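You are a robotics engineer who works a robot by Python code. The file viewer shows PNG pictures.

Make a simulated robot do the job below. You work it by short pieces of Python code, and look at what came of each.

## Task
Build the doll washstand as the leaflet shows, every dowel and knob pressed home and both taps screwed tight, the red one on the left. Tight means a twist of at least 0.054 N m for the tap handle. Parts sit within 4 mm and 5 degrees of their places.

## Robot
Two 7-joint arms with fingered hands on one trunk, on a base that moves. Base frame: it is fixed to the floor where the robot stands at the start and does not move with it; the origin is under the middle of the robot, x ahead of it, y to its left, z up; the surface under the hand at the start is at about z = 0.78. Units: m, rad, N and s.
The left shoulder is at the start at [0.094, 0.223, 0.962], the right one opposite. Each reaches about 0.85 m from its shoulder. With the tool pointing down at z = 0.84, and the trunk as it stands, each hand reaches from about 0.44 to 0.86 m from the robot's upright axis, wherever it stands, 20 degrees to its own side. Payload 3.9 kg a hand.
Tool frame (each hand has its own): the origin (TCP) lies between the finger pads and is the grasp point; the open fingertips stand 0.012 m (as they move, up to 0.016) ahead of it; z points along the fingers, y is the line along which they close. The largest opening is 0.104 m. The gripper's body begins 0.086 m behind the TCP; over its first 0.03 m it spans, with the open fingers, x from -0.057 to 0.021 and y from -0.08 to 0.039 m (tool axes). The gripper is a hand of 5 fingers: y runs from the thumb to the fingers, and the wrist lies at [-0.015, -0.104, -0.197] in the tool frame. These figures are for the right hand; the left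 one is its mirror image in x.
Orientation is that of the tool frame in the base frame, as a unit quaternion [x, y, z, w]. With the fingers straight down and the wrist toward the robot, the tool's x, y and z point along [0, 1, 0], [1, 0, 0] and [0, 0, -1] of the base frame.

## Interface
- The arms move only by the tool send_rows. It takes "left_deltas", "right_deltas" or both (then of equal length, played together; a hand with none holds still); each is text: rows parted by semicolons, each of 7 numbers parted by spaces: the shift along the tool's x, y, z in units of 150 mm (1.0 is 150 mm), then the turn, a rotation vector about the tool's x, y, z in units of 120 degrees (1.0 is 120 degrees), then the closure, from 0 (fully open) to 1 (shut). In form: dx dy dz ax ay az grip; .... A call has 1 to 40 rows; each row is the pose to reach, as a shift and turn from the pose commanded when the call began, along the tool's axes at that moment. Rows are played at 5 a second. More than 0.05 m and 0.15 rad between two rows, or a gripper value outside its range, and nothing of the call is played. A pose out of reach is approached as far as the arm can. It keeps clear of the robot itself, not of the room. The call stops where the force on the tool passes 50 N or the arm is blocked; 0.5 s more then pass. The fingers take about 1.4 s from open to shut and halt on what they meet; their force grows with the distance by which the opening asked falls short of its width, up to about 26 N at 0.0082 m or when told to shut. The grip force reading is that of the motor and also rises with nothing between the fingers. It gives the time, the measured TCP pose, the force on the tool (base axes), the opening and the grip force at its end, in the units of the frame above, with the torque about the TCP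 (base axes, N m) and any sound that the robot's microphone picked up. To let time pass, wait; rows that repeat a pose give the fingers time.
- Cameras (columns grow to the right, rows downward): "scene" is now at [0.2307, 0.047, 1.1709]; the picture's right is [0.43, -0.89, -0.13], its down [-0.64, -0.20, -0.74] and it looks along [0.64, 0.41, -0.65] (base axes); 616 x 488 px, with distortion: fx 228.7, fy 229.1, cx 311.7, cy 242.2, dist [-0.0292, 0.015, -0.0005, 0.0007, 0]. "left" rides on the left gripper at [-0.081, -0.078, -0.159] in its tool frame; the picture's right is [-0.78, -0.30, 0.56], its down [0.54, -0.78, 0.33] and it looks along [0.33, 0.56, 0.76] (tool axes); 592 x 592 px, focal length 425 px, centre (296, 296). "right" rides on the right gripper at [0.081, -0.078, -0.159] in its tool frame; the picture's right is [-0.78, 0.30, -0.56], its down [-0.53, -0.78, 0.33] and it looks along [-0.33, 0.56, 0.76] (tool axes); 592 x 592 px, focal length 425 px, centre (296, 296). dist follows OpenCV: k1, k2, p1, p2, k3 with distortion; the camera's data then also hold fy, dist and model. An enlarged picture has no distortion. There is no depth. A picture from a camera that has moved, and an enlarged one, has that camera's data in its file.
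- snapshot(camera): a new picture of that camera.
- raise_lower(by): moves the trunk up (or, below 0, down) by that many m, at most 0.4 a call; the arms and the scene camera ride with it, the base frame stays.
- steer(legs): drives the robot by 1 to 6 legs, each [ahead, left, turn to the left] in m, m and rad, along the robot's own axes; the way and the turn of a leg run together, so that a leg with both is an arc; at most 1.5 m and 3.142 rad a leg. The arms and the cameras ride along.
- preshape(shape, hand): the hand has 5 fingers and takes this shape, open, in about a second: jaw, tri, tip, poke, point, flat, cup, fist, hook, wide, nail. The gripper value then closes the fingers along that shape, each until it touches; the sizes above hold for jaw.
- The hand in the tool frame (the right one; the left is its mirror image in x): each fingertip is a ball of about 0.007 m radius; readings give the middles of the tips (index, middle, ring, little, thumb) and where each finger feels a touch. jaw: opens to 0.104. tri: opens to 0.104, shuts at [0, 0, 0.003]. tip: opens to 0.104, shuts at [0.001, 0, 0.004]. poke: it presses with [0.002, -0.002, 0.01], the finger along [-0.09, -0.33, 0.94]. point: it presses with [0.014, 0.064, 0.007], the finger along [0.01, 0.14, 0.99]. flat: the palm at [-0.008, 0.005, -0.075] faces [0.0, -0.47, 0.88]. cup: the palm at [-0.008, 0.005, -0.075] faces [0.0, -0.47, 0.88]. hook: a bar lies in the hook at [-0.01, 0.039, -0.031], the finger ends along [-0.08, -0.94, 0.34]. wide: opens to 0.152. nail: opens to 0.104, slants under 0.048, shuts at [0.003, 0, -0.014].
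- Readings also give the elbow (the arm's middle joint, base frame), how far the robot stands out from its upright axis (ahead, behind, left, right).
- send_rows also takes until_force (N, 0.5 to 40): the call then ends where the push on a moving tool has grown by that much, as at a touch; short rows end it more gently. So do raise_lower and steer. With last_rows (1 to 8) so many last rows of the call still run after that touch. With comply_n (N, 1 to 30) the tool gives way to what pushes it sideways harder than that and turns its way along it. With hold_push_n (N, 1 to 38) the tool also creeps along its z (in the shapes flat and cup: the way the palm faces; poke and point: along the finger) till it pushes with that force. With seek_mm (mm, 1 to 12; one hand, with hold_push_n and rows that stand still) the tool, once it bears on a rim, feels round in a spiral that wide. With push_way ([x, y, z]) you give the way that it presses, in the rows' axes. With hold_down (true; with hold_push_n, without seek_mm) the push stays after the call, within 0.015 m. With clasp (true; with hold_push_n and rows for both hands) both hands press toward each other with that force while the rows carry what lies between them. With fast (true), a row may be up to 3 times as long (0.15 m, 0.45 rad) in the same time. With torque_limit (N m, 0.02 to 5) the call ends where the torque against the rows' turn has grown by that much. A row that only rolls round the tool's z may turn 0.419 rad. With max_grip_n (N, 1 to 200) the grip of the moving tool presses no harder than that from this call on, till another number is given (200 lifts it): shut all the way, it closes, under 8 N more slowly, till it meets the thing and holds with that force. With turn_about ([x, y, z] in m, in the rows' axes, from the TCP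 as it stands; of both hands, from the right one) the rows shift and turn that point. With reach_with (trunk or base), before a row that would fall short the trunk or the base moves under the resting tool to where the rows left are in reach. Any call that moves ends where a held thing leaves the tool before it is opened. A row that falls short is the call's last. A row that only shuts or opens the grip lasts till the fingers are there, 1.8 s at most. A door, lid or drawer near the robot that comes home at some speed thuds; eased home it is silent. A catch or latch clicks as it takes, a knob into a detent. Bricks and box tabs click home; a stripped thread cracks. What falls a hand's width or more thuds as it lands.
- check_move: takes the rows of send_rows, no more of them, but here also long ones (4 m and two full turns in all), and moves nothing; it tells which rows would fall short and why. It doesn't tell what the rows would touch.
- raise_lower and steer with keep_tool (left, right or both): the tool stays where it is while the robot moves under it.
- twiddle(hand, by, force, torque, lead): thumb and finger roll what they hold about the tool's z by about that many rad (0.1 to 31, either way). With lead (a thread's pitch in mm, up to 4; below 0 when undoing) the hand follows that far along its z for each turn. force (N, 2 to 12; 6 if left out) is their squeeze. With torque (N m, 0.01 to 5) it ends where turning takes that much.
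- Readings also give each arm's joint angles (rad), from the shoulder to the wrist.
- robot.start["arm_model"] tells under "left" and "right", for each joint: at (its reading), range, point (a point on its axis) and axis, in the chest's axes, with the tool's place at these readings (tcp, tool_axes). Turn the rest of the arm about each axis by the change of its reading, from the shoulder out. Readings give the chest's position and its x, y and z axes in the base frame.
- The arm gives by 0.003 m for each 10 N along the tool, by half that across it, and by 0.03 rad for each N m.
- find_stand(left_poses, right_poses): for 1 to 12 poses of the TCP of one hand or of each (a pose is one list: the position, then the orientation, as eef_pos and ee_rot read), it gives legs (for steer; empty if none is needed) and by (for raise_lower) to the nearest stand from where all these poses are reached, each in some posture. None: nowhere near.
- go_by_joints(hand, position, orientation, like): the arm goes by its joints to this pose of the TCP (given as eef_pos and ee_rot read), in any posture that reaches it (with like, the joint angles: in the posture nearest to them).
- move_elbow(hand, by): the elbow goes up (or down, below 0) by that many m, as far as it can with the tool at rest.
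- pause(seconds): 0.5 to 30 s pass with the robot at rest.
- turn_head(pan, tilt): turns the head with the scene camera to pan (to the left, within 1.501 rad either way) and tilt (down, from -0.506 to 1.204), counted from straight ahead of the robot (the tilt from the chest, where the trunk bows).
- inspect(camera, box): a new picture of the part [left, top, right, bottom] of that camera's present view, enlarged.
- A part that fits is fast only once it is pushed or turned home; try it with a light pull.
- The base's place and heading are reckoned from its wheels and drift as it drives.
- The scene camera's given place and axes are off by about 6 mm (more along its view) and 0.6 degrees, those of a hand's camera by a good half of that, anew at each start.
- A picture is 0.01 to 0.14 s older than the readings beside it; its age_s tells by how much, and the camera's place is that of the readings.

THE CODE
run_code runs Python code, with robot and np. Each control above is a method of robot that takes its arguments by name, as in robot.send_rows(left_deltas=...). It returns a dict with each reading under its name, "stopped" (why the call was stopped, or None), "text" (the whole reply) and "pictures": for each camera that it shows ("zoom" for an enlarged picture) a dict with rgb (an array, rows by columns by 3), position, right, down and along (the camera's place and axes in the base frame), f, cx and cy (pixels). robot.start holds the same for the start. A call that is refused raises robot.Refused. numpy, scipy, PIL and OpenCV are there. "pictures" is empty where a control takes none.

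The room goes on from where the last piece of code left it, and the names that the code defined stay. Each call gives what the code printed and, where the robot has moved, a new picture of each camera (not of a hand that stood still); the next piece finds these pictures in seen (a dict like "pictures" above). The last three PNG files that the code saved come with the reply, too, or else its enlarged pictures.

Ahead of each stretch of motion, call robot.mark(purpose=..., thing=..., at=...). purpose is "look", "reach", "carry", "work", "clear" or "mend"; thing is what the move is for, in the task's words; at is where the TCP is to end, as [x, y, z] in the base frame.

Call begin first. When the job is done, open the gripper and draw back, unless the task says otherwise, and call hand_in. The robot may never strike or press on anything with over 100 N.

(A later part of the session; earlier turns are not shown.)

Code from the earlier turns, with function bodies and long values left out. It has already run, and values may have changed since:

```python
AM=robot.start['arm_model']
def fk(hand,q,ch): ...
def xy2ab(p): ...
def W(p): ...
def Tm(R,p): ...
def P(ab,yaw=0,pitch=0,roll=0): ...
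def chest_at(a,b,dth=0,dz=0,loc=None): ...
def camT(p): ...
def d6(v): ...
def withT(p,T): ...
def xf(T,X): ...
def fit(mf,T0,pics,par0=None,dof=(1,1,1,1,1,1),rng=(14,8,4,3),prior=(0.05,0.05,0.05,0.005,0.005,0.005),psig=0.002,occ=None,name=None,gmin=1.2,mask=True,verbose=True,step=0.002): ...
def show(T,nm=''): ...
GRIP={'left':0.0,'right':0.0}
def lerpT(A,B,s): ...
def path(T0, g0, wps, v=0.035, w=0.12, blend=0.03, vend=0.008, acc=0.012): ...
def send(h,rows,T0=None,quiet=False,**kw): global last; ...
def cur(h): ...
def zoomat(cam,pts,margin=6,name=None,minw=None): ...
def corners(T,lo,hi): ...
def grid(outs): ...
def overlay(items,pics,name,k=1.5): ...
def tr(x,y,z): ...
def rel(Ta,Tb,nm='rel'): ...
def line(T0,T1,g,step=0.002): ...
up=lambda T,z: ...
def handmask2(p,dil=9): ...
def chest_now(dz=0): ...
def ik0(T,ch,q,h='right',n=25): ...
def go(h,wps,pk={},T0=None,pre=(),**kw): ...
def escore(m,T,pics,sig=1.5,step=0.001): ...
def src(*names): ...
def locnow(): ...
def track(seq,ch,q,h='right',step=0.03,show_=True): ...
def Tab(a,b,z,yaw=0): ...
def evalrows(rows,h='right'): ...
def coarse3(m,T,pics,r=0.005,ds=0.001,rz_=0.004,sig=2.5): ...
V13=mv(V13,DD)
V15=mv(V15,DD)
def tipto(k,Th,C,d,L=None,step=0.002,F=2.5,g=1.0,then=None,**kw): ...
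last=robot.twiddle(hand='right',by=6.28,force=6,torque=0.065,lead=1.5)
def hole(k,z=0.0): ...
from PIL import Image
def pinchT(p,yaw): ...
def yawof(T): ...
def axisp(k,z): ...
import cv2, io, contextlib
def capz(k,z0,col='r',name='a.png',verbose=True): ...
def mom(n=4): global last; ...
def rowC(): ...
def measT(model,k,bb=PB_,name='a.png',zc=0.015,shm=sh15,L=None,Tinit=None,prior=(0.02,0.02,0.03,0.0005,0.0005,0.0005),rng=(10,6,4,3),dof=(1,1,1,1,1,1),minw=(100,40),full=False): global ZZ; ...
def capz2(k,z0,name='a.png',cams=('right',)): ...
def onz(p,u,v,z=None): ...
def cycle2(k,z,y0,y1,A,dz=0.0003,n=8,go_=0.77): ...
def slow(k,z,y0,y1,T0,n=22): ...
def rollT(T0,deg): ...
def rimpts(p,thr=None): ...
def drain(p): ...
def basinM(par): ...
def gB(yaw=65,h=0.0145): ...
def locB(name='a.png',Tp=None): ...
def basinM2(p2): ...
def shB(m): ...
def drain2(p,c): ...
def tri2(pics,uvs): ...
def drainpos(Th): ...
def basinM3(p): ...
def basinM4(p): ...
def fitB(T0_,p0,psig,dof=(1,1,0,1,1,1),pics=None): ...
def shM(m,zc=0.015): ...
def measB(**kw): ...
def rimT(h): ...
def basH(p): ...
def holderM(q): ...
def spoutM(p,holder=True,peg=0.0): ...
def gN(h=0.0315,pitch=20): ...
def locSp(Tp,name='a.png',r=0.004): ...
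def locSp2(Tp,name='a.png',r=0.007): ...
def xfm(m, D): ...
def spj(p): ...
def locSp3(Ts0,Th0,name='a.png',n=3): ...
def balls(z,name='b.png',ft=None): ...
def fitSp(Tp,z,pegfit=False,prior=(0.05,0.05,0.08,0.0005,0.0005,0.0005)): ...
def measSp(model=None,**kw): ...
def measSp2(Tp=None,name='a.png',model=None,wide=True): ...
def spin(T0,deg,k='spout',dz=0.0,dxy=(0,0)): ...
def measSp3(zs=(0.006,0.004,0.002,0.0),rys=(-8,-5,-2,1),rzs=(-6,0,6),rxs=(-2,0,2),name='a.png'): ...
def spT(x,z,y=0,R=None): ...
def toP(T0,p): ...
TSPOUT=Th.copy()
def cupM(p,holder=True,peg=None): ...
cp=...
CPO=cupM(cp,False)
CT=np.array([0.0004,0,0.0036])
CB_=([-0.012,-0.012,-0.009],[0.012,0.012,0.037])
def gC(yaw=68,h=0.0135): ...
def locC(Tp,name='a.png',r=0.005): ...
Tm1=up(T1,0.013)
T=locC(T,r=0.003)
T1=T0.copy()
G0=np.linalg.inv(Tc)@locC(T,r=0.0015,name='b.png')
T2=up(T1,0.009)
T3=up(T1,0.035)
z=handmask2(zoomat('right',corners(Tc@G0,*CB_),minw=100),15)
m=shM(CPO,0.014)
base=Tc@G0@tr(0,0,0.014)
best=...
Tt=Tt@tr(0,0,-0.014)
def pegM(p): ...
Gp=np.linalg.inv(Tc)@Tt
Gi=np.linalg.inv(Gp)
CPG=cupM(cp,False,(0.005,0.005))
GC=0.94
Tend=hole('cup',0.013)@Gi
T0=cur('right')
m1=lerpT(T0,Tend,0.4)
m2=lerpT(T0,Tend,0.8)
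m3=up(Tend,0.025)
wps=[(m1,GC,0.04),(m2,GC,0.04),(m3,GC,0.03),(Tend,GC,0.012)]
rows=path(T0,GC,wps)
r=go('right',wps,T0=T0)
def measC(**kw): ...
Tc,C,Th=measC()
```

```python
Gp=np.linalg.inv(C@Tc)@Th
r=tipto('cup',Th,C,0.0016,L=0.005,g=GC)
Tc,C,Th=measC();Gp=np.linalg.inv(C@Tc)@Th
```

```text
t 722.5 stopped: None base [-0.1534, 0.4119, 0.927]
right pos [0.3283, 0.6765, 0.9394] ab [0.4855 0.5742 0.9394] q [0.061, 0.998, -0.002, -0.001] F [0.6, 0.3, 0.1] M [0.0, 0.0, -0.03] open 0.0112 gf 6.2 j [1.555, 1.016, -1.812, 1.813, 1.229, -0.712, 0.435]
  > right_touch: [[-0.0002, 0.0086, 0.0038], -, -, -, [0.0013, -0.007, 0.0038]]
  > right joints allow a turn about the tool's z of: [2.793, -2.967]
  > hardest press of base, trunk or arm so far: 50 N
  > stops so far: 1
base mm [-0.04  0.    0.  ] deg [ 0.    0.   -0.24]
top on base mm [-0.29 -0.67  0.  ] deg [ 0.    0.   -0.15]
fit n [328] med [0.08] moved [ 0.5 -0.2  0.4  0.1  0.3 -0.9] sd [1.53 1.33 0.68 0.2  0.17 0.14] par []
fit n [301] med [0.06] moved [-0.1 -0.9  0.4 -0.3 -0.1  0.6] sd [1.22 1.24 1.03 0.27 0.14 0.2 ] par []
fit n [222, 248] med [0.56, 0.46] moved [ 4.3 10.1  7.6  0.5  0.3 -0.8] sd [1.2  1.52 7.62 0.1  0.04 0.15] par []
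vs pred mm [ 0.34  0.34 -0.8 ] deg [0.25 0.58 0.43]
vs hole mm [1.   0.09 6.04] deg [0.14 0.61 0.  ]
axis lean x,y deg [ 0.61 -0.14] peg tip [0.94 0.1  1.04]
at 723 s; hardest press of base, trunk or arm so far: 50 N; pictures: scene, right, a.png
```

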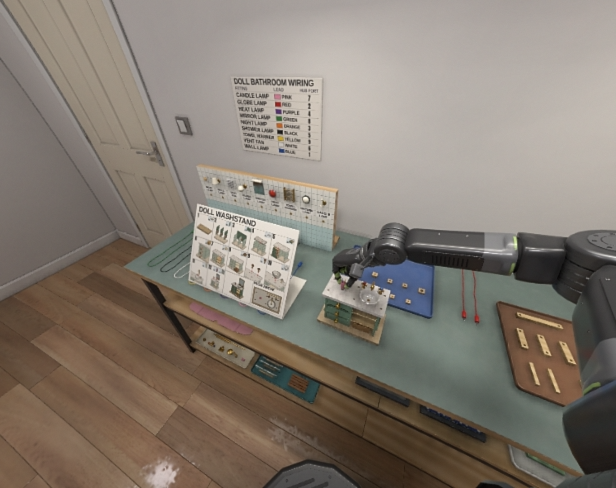

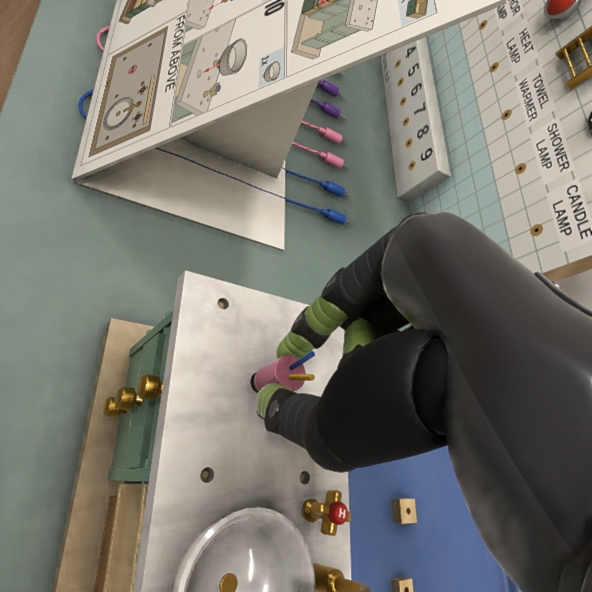

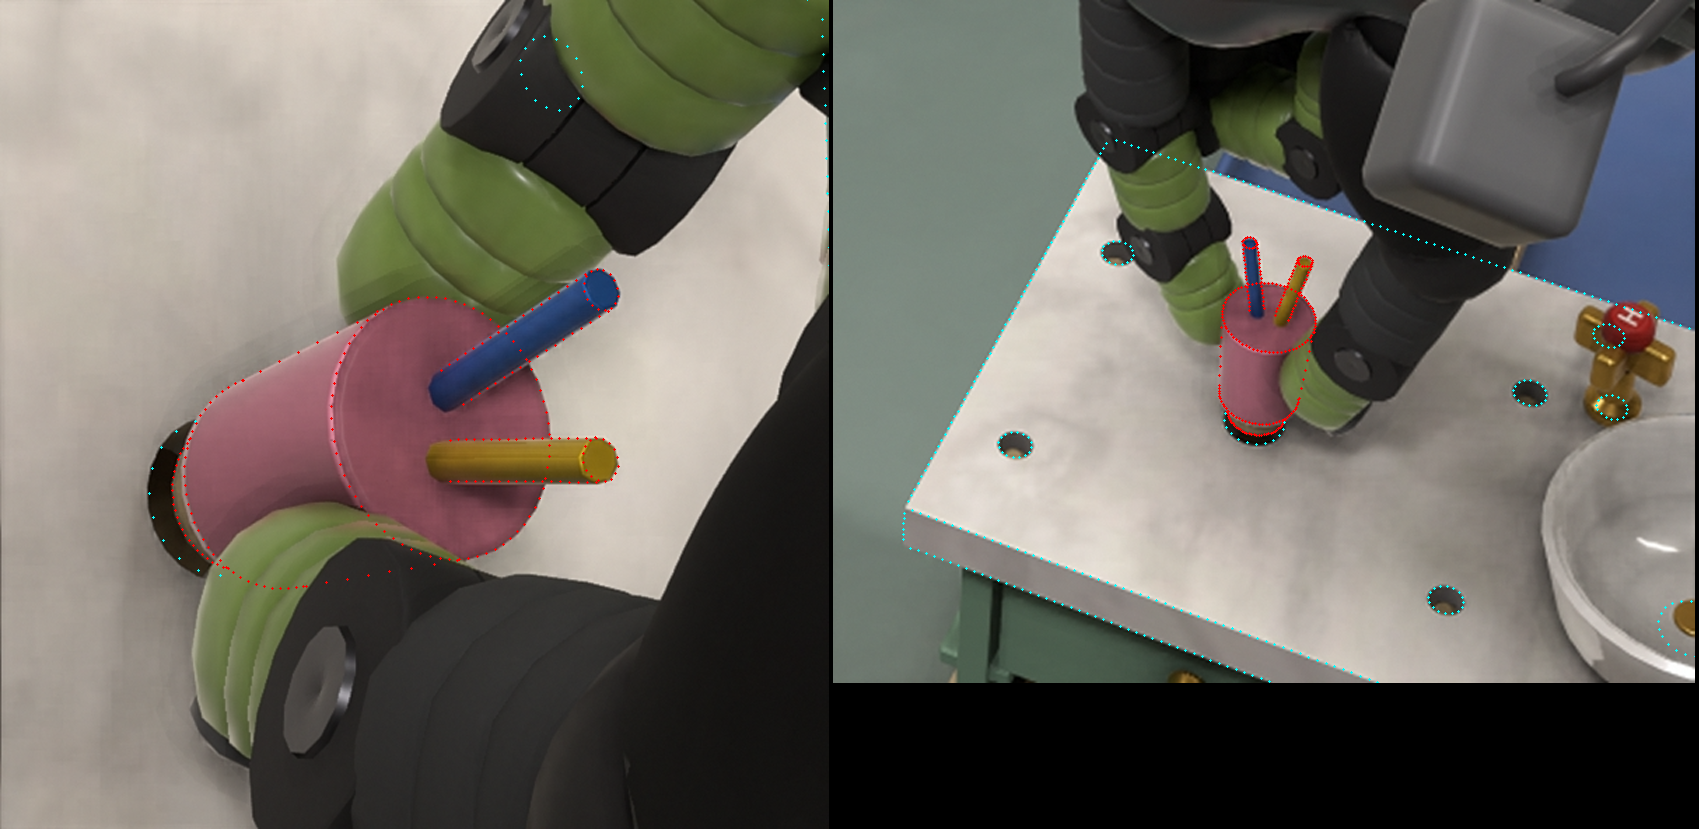

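```python
r=tipto('cup',Th,C,0.001,L=0.005,then=-0.0075,F=3,g=GC);print(r['right_fingertips'])
def measC2(z0=0.0,**kw): return measT(CPO,'cup',bb=([-0.012,-0.012,-0.008],[0.012,0.012,0.037]),shm=lambda m:shM(m,0.0),zc=0.0,L=0.005,Tinit=hole('cup',z0),prior=(0.03,0.03,0.06,0.0002,0.0002,0.002),rng=(12,8,4,3),**kw)
Tc,C,Th=measC2();print((xf(np.linalg.inv(Th)@C@Tc,CT[None])*1000).round(2))
```

```text
t 724.8 stopped: None base [-0.1534, 0.4119, 0.927]
right pos [0.3275, 0.675, 0.9321] ab [0.4843 0.573  0.9321] q [0.062, 0.998, -0.002, 0.001] F [0.1, 0.4, 2.0] M [0.02, 0.0, 0.01] open 0.0113 gf 6.5 j [1.541, 1.014, -1.812, 1.813, 1.208, -0.707, 0.445]
  > right_touch: [[0.0003, 0.0079, 0.004], -, -, -, [0.0013, -0.0069, 0.0033]]
  > right joints allow a turn about the tool's z of: [2.793, -2.967]
  > hardest press of base, trunk or arm so far: 50 N
  > stops so far: 1
[[0.001, 0.0139, 0.0048], [-0.0081, -0.0027, -0.0579], [-0.0255, -0.0051, -0.0652], [-0.0367, -0.0064, -0.0691], [0.0, -0.0115, 0.0038]]
base mm [-0.11  0.    0.  ] deg [ 0.    0.   -0.24]
top on base mm [-0.32 -1.14  0.  ] deg [ 0.    0.   -0.13]
fit n [303] med [0.08] moved [-4.4 -5.6  1.4  0.5 -1.1  0.7] sd [2.58 2.01 0.96 0.3  0.28 0.17] par []
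fit n [245] med [0.05] moved [ 0.4 -2.   0.3 -0.4 -0.2  0.8] sd [1.41 1.71 1.15 0.33 0.16 0.22] par []
fit n [170, 176] med [0.51, 0.36] moved [ 7.   0.2 -4.6  0.1 -0.7 -0.2] sd [1.47 2.27 7.32 0.12 0.07 0.17] par []
vs pred mm [ 0.13 -0.71 -0.22] deg [ 0.4   0.01 -0.26]
vs hole mm [ 0.24 -0.25 -0.22] deg [ 0.4   0.01 -0.28]
axis lean x,y deg [ 0.01 -0.4 ] peg tip [ 0.24 -0.21 -5.22]
[[-0.8  -0.9  13.11]]
at 725 s; hardest press of base, trunk or arm so far: 50 N; pictures: scene, right, a.png
```

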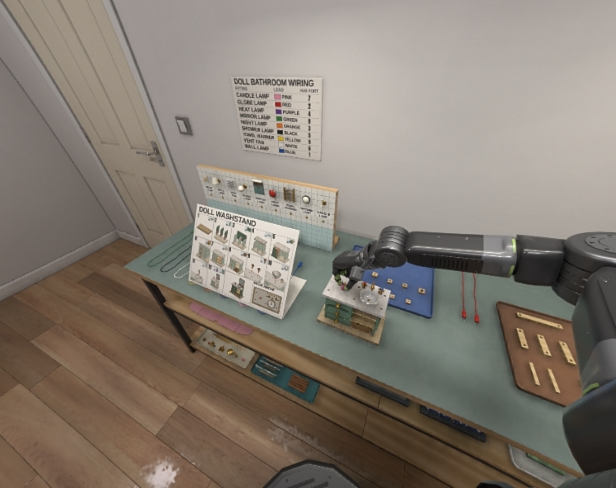

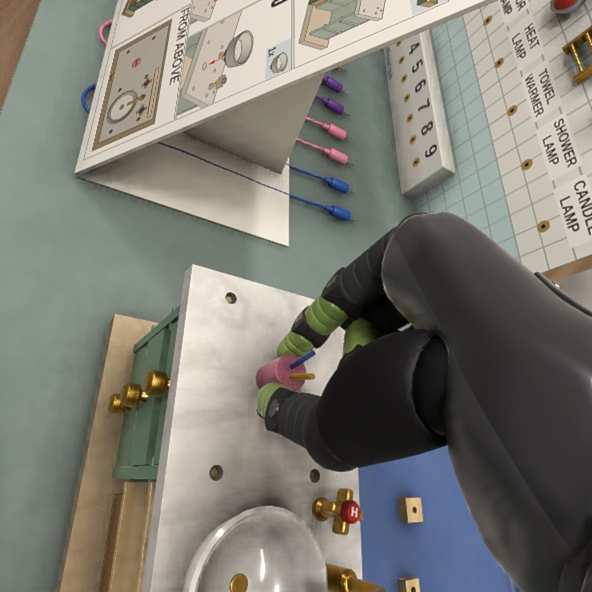

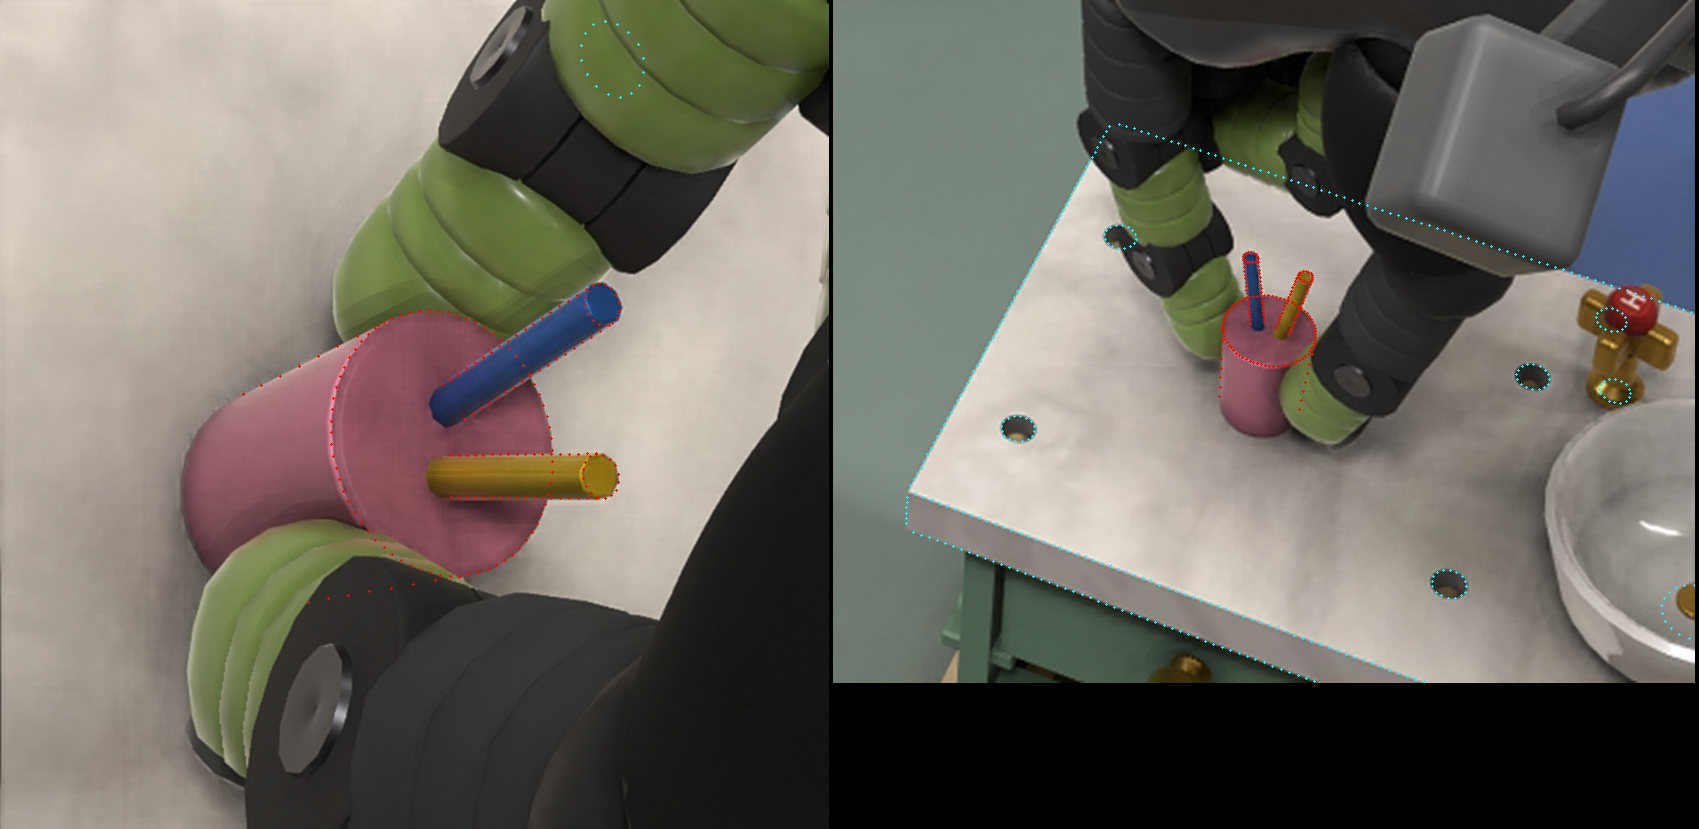

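```python
TCUP=Th.copy()
for nm,V in (('V13',V13),('V15',V15)): print(nm,{k:(xy2ab(p['position']).round(3).tolist(),p['rgb'].shape[:2]) for k,p in V.items()})
ims=[V13['mir']['rgb'],V13['tray']['rgb']]+[p['rgb'] for p in V15.values()]
Image.fromarray(grid([cv2.resize(i,None,fx=1.5,fy=1.5,interpolation=cv2.INTER_CUBIC) for i in ims])).save('a.png')
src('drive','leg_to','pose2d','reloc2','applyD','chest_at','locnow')
```

```text
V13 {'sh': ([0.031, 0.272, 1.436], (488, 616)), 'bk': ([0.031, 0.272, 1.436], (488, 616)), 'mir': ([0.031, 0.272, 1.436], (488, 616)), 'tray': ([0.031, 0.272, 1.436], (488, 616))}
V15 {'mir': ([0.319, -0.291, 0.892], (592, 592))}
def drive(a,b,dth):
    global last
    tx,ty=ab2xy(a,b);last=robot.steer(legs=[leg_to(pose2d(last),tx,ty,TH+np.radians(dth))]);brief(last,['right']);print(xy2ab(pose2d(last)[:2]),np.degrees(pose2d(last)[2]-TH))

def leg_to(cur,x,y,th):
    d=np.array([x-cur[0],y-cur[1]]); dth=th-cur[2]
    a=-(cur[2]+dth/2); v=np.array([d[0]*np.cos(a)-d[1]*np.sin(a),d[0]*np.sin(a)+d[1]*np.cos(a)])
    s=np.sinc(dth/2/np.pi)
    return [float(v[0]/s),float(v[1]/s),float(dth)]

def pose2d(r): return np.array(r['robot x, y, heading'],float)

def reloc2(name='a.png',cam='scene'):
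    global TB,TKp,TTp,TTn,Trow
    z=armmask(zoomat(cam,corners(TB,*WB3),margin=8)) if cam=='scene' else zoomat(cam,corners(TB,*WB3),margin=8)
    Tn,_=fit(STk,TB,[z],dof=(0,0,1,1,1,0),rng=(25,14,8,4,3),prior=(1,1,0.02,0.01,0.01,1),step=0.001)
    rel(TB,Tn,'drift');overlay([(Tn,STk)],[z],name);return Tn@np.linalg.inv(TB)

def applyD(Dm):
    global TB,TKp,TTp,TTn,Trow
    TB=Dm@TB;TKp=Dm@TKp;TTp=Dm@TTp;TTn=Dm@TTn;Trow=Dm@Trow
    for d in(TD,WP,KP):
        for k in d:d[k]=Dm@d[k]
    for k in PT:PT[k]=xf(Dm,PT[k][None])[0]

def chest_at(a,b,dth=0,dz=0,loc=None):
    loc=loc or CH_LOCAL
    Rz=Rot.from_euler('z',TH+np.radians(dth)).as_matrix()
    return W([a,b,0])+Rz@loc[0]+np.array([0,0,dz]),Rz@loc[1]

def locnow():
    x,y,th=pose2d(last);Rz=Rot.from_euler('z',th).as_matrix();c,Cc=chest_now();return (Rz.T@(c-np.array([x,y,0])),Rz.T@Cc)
at 725 s; hardest press of base, trunk or arm so far: 50 N; pictures: a.png
```

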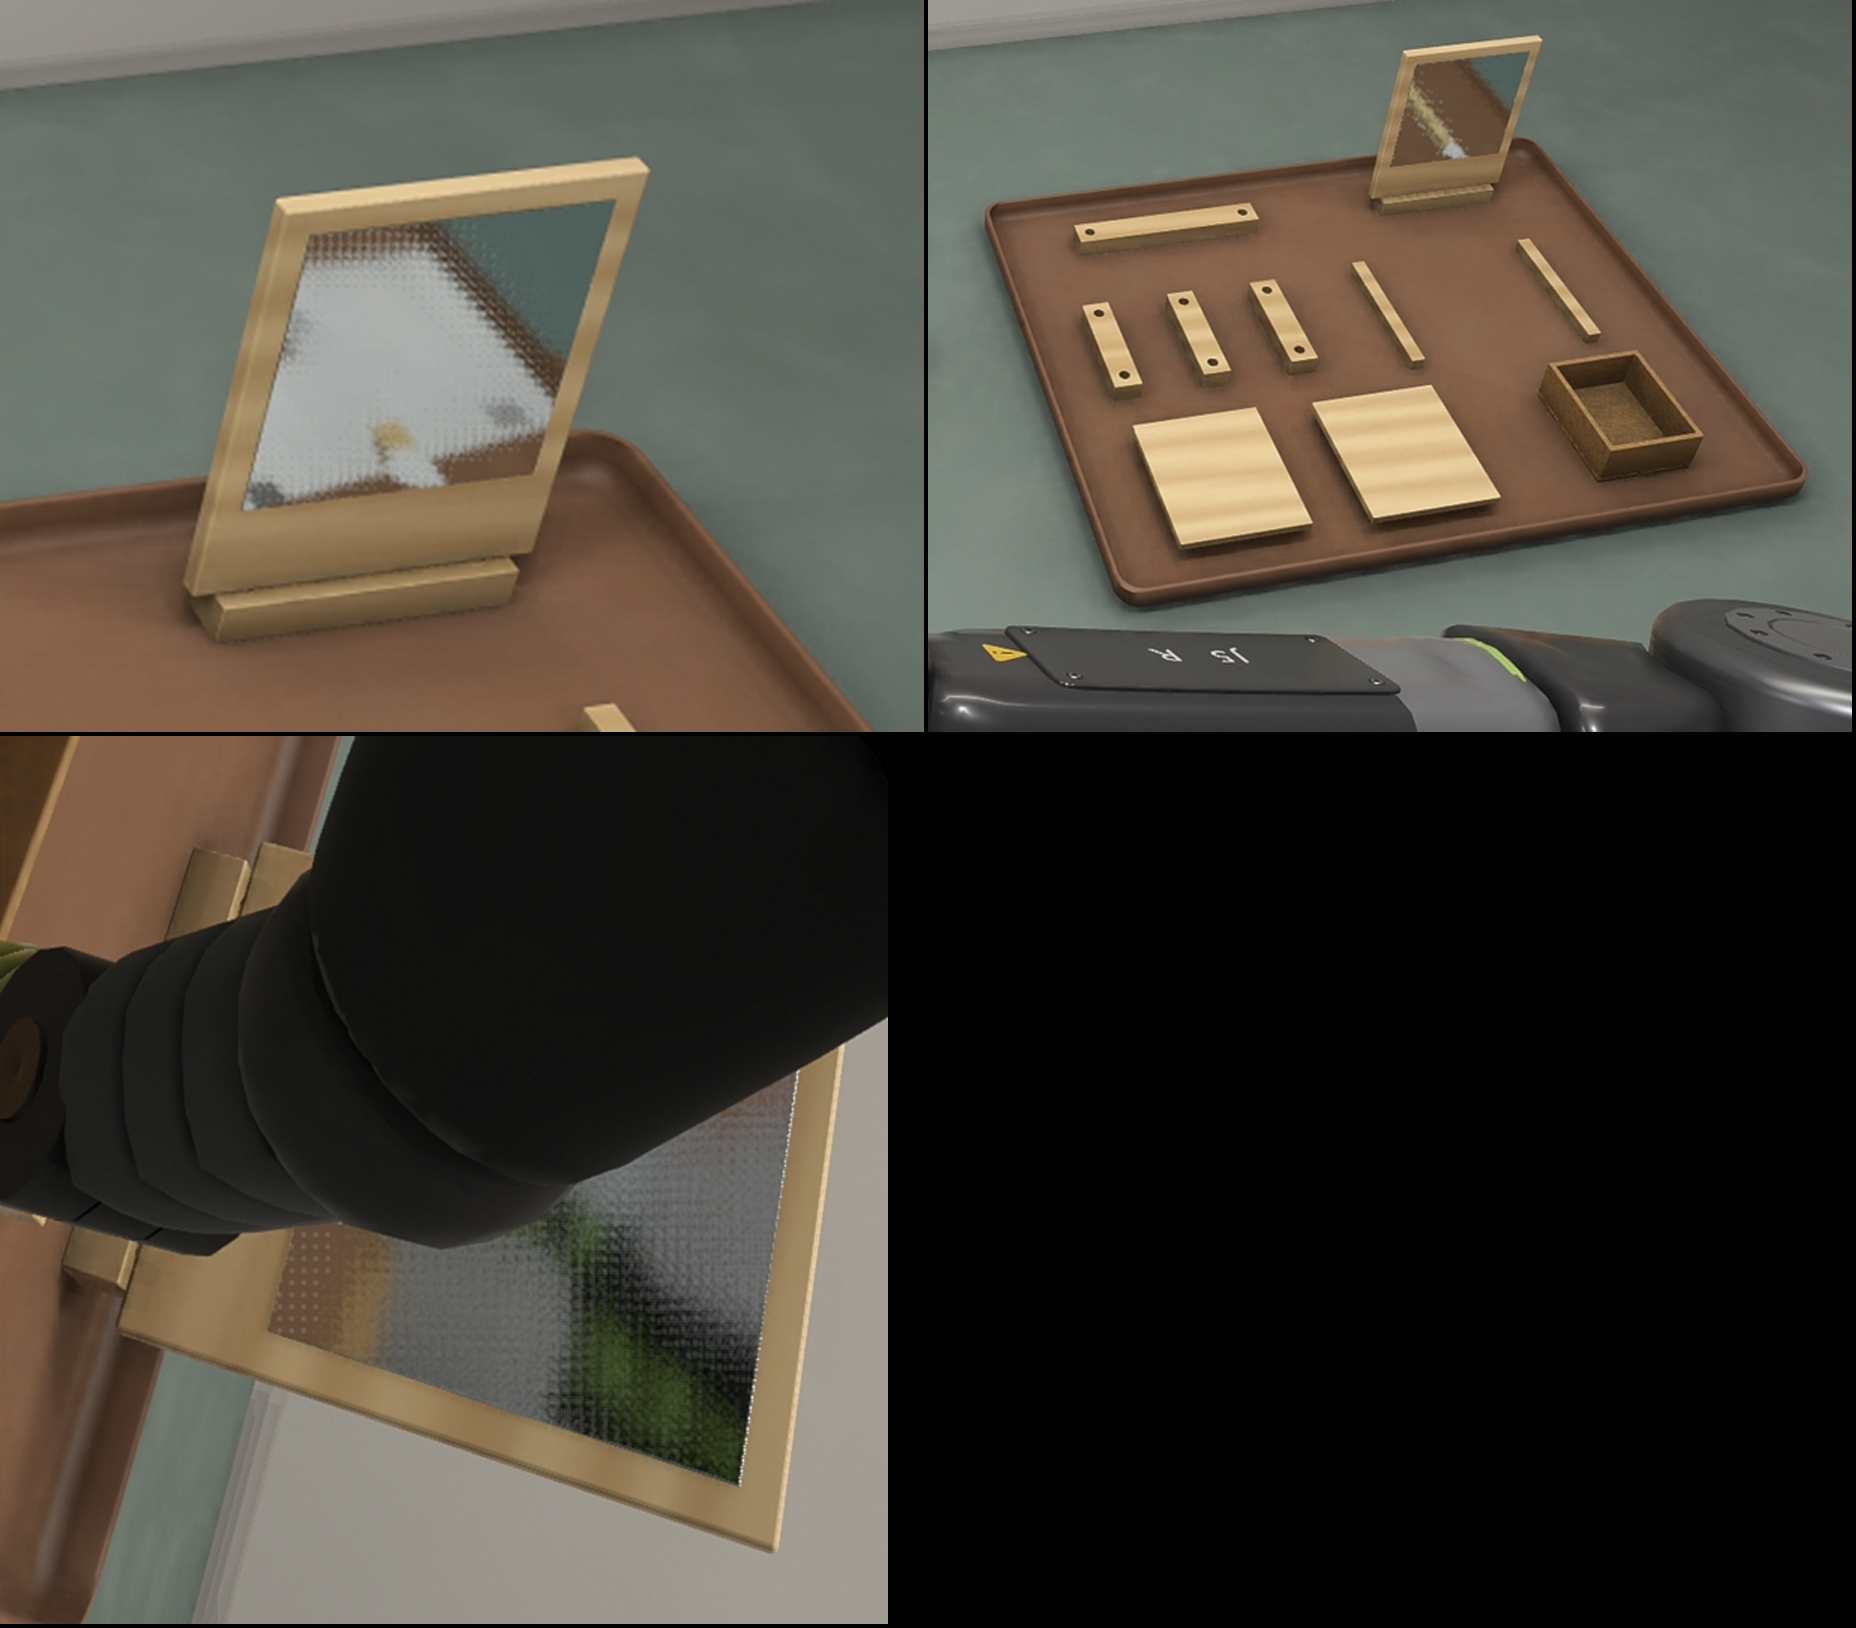

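```python
p=V13['mir']
print([xy2ab(onz(p,u/1.5,v/1.5,0.797)).round(4) for u,v in ((194,595),(532,553),(219,609),(518,571))],[xy2ab(onz(p,u/1.5,v/1.5,0.786)).round(4) for u,v in ((218,640),(513,601))])
for zz in (0.89,0.90,0.909): print(zz,[xy2ab(onz(p,u/1.5,v/1.5,zz)).round(4) for u,v in ((284,213),(648,172))])
```

```text
[array([ 0.718 , -0.1633,  0.797 ]), array([ 0.7177, -0.2498,  0.797 ]), array([ 0.7121, -0.1669,  0.797 ]), array([ 0.7121, -0.2433,  0.797 ])] [array([ 0.7132, -0.1694,  0.786 ]), array([ 0.7136, -0.2455,  0.786 ])]
0.89 [array([ 0.741 , -0.1768,  0.89  ]), array([ 0.741, -0.267,  0.89 ])]
0.9 [array([ 0.728 , -0.1686,  0.9   ]), array([ 0.728 , -0.2572,  0.9   ])]
0.909 [array([ 0.7163, -0.1612,  0.909 ]), array([ 0.7163, -0.2483,  0.909 ])]
at 725 s; hardest press of base, trunk or arm so far: 50 N; pictures: none, as the robot has not moved
```

```python
def mirM(p,holder=True,pegs=False,glass=True):
    w,h,t,gw,g0,g1,hw,hd,ht=p
    m=dict(boxes=[([-t/2,-w/2,0],[t/2,w/2,h])],lines=[])
    if glass:
        x=-t/2-0.0001;m['lines']=[([x,-gw/2,g0],[x,gw/2,g0]),([x,-gw/2,g1],[x,gw/2,g1]),([x,-gw/2,g0],[x,-gw/2,g1]),([x,gw/2,g0],[x,gw/2,g1])]
    if holder: m['boxes'].append(([-hd/2,-hw/2,-ht],[hd/2,hw/2,0]))
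    if pegs:
        pp=np.array([(0.0024,-pegs),(0.0024,0)]);m['lathes']=[dict(prof=pp,rings=[0],sil=[0],org=np.array([0,y,0])) for y in (-0.03,0.03)];m['occ']=[dict(prof=pp,org=np.array([0,y,0])) for y in (-0.03,0.03)]
    return m
mp=np.array([0.086,0.11,0.006,0.074,0.024,0.104,0.076,0.016,0.011])
TM0=Tab(0.721,-0.2065,0.798,0)
pm=[dict(V13['mir'],nohm=True),handmask2(V15['mir'],15)]
Tv=[coarse3(mirM(mp),TM0,[pm[0]],r=0.004,ds=0.0005,rz_=0),coarse3(mirM(mp),TM0,[pm[1]],r=0.008,ds=0.001,rz_=0.004)]
for it in range(3):
    pv=[]
    for i,p in enumerate(pm):
        Tv[i],_=fit(mirM(mp),Tv[i],[p],dof=(0,0,0,1,1,i),rng=(10,6,3),step=0.001,gmin=0.8,verbose=False,prior=(1,1,1,0.001,0.001,0.001))
        pv.append(withT(p,TM0@np.linalg.inv(Tv[i])@camT(p)))
    T_,mp=fit(mirM,TM0,pv,par0=mp,dof=(0,0,1,0,0,0),rng=(14,8,4) if it<1 else (6,3),step=0.001,gmin=0.8,psig=0.002)
    TM0=T_;Tv=[t@np.linalg.inv(Tm(t[:3,:3],[0,0,0]))@Tm(T_[:3,:3],[0,0,0]) for t in Tv]
for t in Tv: show(t)
overlay([(TM0,mirM(mp))],pv,'a.png',k=1.5)
```

```text
coarse [0.5 0.  0. ]
coarse [ 1.  1. -1.]
fit n [1114, 581] med [0.36, 0.6] moved [ 0.   0.   0.6 -0.  -0.   0. ] sd [0.   0.   0.93 0.   0.   0.  ] par [ 86.66 110.02   5.94  73.64  24.57 103.58  75.26  19.54  11.4 ]
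fit n [1109, 580] med [0.31, 0.52] moved [ 0.   0.  -1.2 -0.  -0.   0. ] sd [0.   0.   0.96 0.   0.   0.  ] par [ 86.46 110.04   6.    73.81  24.56 103.6   75.48  19.58  11.43]
fit n [1109, 580] med [0.28, 0.5] moved [0.  0.  0.9 0.  0.  0. ] sd [0.   0.   0.91 0.   0.   0.  ] par [ 86.51 110.06   6.    73.89  24.54 103.61  75.59  19.59  11.45]
 ab [ 0.7205 -0.206   0.798 ] rpy [0.   0.   0.02]
 ab [ 0.7203 -0.2055  0.7969] rpy [0.   0.   0.02]
at 725 s; hardest press of base, trunk or arm so far: 50 N; pictures: a.png
```

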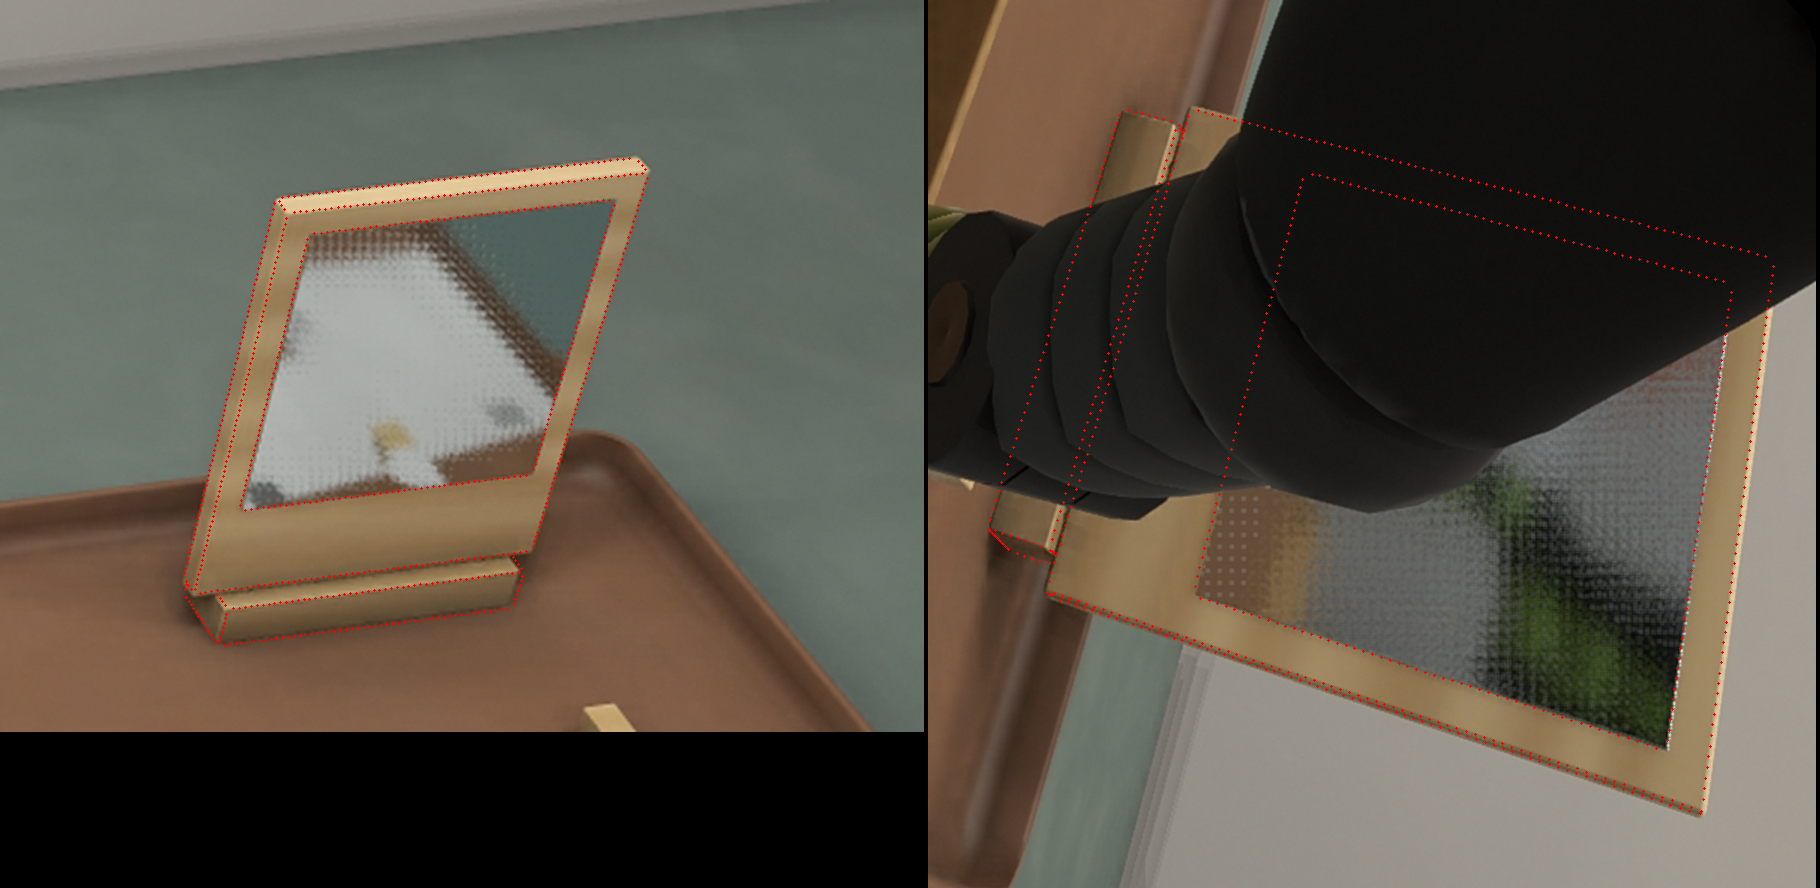

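```python
MP=mp.copy();TM0=Tv[0]@tr(0,0,-0.0005)
loc_=locnow();q0=np.array(last['right_joint angles']);ch0=chest_now()
# posture after lifting off the cup
_,q1,_=track([('up',P([0.485,0.575,1.02],68))],ch0,q0,show_=False);print(q1.round(2))
def seqM(roll=0): return [('hover',P([0.7205,-0.206,0.94],0,0,roll)),('grasp',P([0.7205,-0.206,0.898],0,0,roll)),('lift',P([0.715,-0.2,0.95],0,0,roll)),('mid',P([0.62,0.15,1.05],0,0,roll)),('over',P([0.56,0.48,1.06],0,0,roll)),('hov',P([0.53,0.494,1.045],0,0,roll)),('place',P([0.53,0.494,1.018],0,0,roll))]
res=[]
for a in (-0.06,-0.11):
  for b in (0.1,0.17,0.24,0.31):
    for dth in (-10,0,10,20):
      for dz in (0,0.055):
        ch=chest_at(a,b,dth,dz,loc=loc_)
        try: w,_,o=track(seqM(),ch,q1.copy(),show_=False,step=0.05)
        except Exception as e: continue
        res.append((round(float(w),2),a,b,dth,dz,[(nm,round(float(m[0]),2),int(m[1])) for nm,m,ez,sv in o if m[0]<0.35],round(min(x[2] for x in o),2),round(min(x[3] for x in o),3)))
res.sort(key=lambda x:-x[0])
for x in res[:14]: print(x)
```

```text
[ 1.7   1.03 -1.74  1.85  1.37 -0.88  0.4 ]
(-1.0, -0.06, 0.1, -10, 0, [('hover', -0.13, 4), ('grasp', 0.12, 4), ('lift', -0.13, 4), ('mid', -0.15, 2), ('over', -0.59, 2), ('hov', -0.52, 2), ('place', -0.64, 2)], np.float64(1.13), np.float64(0.003))
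(-1.0, -0.06, 0.1, -10, 0.055, [('hover', -0.04, 4), ('grasp', 0.21, 4), ('lift', -0.04, 4), ('mid', -0.1, 2), ('over', -0.54, 2), ('hov', -0.49, 2), ('place', -0.61, 2)], np.float64(1.16), np.float64(0.011))
(-1.0, -0.06, 0.1, 0, 0, [('hover', -0.01, 4), ('grasp', -0.01, 4), ('lift', -0.01, 4), ('mid', -0.4, 4), ('over', -0.46, 2), ('hov', -0.4, 2), ('place', -0.52, 2)], np.float64(1.14), np.float64(0.002))
(-1.0, -0.06, 0.1, 0, 0.055, [('hover', -0.06, 4), ('grasp', -0.06, 4), ('lift', -0.06, 4), ('mid', -0.37, 4), ('over', -0.45, 2), ('hov', -0.39, 2), ('place', -0.5, 2)], np.float64(1.16), np.float64(0.003))
(-1.0, -0.06, 0.1, 10, 0, [('hover', -0.06, 4), ('grasp', 0.19, 4), ('lift', -0.06, 4), ('mid', -0.77, 4), ('over', -0.56, 4), ('hov', -0.25, 2), ('place', -0.37, 2)], np.float64(1.15), np.float64(0.005))
(-1.0, -0.06, 0.1, 10, 0.055, [('hover', -0.15, 4), ('grasp', 0.1, 4), ('lift', -0.15, 4), ('over', -0.22, 2), ('hov', -0.3, 2), ('place', -0.2, 2)], np.float64(1.17), np.float64(0.001))
(-1.0, -0.06, 0.1, 20, 0, [('over', -0.17, 2), ('hov', -0.26, 2), ('place', -0.15, 2)], np.float64(1.17), np.float64(0.001))
(-1.0, -0.06, 0.1, 20, 0.055, [('grasp', 0.32, 4), ('over', -0.16, 2), ('hov', -0.25, 2), ('place', -0.14, 2)], np.float64(1.19), np.float64(0.002))
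(-1.0, -0.06, 0.17, -10, 0, [('hover', -0.15, 4), ('grasp', -0.15, 4), ('lift', -0.15, 4), ('mid', -0.15, 4), ('over', -0.54, 2), ('hov', -0.47, 2), ('place', -0.6, 2)], np.float64(1.13), np.float64(0.0))
(-1.0, -0.06, 0.17, -10, 0.055, [('hover', -0.15, 4), ('grasp', 0.1, 4), ('lift', -0.15, 4), ('mid', -0.15, 4), ('over', -0.51, 2), ('hov', -0.44, 2), ('place', -0.56, 2)], np.float64(1.16), np.float64(0.001))
(-1.0, -0.06, 0.17, 0, 0, [('hover', -0.11, 4), ('grasp', -0.11, 4), ('lift', -0.11, 4), ('mid', -0.6, 4), ('over', -0.5, 4), ('hov', -0.45, 2), ('place', -0.35, 2)], np.float64(1.14), np.float64(0.0))
(-1.0, -0.06, 0.17, 0, 0.055, [('hover', 0.08, 4), ('grasp', 0.33, 4), ('lift', 0.08, 4), ('mid', 0.08, 4), ('over', -0.32, 2), ('hov', -0.41, 2), ('place', -0.31, 2)], np.float64(1.16), np.float64(0.0))
(-1.0, -0.06, 0.17, 10, 0, [('hover', 0.22, 4), ('grasp', -0.03, 4), ('lift', -0.03, 4), ('mid', -0.9, 4), ('over', -0.82, 4), ('hov', -0.2, 2), ('place', -0.32, 2)], np.float64(1.15), np.float64(0.007))
(-1.0, -0.06, 0.17, 10, 0.055, [('hover', 0.05, 4), ('grasp', 0.3, 4), ('lift', 0.05, 4), ('mid', 0.17, 4), ('over', -0.16, 2), ('hov', -0.26, 2), ('place', -0.15, 2)], np.float64(1.17), np.float64(0.004))
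at 725 s; hardest press of base, trunk or arm so far: 50 N; pictures: none, as the robot has not moved
```

```python
def bestq(T,ch,seeds):
    rg=np.array(AM['right']['range']);out=[]
    for s in seeds:
        q=np.array(s,float)
        t,R,_,_=fk('right',q,ch);A=Tm(R,t)
        for i in range(12): q,p,J=ik0(lerpT(A,T,(i+1)/12),ch,q,'right')
        t,_,_,_=fk('right',q,ch);m=np.minimum(q-rg[:,0],rg[:,1]-q)
        if np.linalg.norm(t-T[:3,3])<0.002: out.append((m.min(),m.argmin()+1,q,p[3][2]))
    return max(out,key=lambda x:x[0]) if out else (-1,0,None,0)
print('pick')
for dth in (38.8,25,10):
    row=[]
    for b in (0.3,0.25,0.2,0.15,0.1,0.05):
        ch=chest_at(-0.047,b,dth,0,loc=loc_);w,q_,o=track(seqM()[:3],ch,q1.copy(),show_=False,step=0.05);row.append('%.2f:%.2f j%d'%(b,w,min(x[1] for x in o)[1]))
    print(dth,row)
print('place')
for dz in (0,0.055):
  for dth in (50,38.8,25,10):
    row=[]
    for b in (0.35,0.44,0.5,0.56,0.62,0.7):
        ch=chest_at(-0.047,b,dth,dz,loc=loc_);w,q_,o=track(seqM()[4:],ch,q1.copy(),show_=False,step=0.05);row.append('%.2f:%.2f j%d'%(b,w,min(x[1] for x in o)[1]))
    print(dz,dth,row)
```

```text
pick
38.8 ['0.30:-1.00 j5', '0.25:0.44 j5', '0.20:0.53 j3', '0.15:0.59 j3', '0.10:0.62 j4', '0.05:0.63 j4']
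25 ['0.30:-1.00 j4', '0.25:-1.00 j4', '0.20:0.55 j4', '0.15:0.69 j4', '0.10:0.70 j4', '0.05:0.70 j4']
10 ['0.30:-1.00 j4', '0.25:-1.00 j4', '0.20:-1.00 j4', '0.15:-1.00 j4', '0.10:-1.00 j4', '0.05:0.29 j4']
place
0 50 ['0.35:0.38 j6', '0.44:0.38 j6', '0.50:0.29 j4', '0.56:0.23 j4', '0.62:0.21 j4', '0.70:0.25 j4']
0 38.8 ['0.35:0.46 j6', '0.44:0.47 j6', '0.50:0.44 j4', '0.56:0.36 j4', '0.62:0.32 j4', '0.70:0.33 j4']
0 25 ['0.35:0.56 j6', '0.44:0.57 j6', '0.50:0.59 j6', '0.56:0.56 j4', '0.62:0.50 j4', '0.70:0.49 j4']
0 10 ['0.35:0.44 j2', '0.44:0.68 j6', '0.50:0.70 j4', '0.56:0.69 j4', '0.62:0.69 j4', '0.70:0.69 j4']
0.055 50 ['0.35:0.46 j6', '0.44:0.39 j4', '0.50:0.29 j4', '0.56:0.24 j4', '0.62:0.22 j4', '0.70:0.25 j4']
0.055 38.8 ['0.35:0.52 j6', '0.44:0.54 j6', '0.50:0.44 j4', '0.56:0.37 j4', '0.62:0.33 j4', '0.70:0.34 j4']
0.055 25 ['0.35:0.62 j6', '0.44:0.63 j6', '0.50:0.65 j4', '0.56:0.56 j4', '0.62:0.51 j4', '0.70:0.50 j4']
0.055 10 ['0.35:0.43 j2', '0.44:0.71 j4', '0.50:0.70 j4', '0.56:0.69 j4', '0.62:0.69 j4', '0.70:0.69 j4']
at 725 s; hardest press of base, trunk or arm so far: 50 N; pictures: none, as the robot has not moved
```

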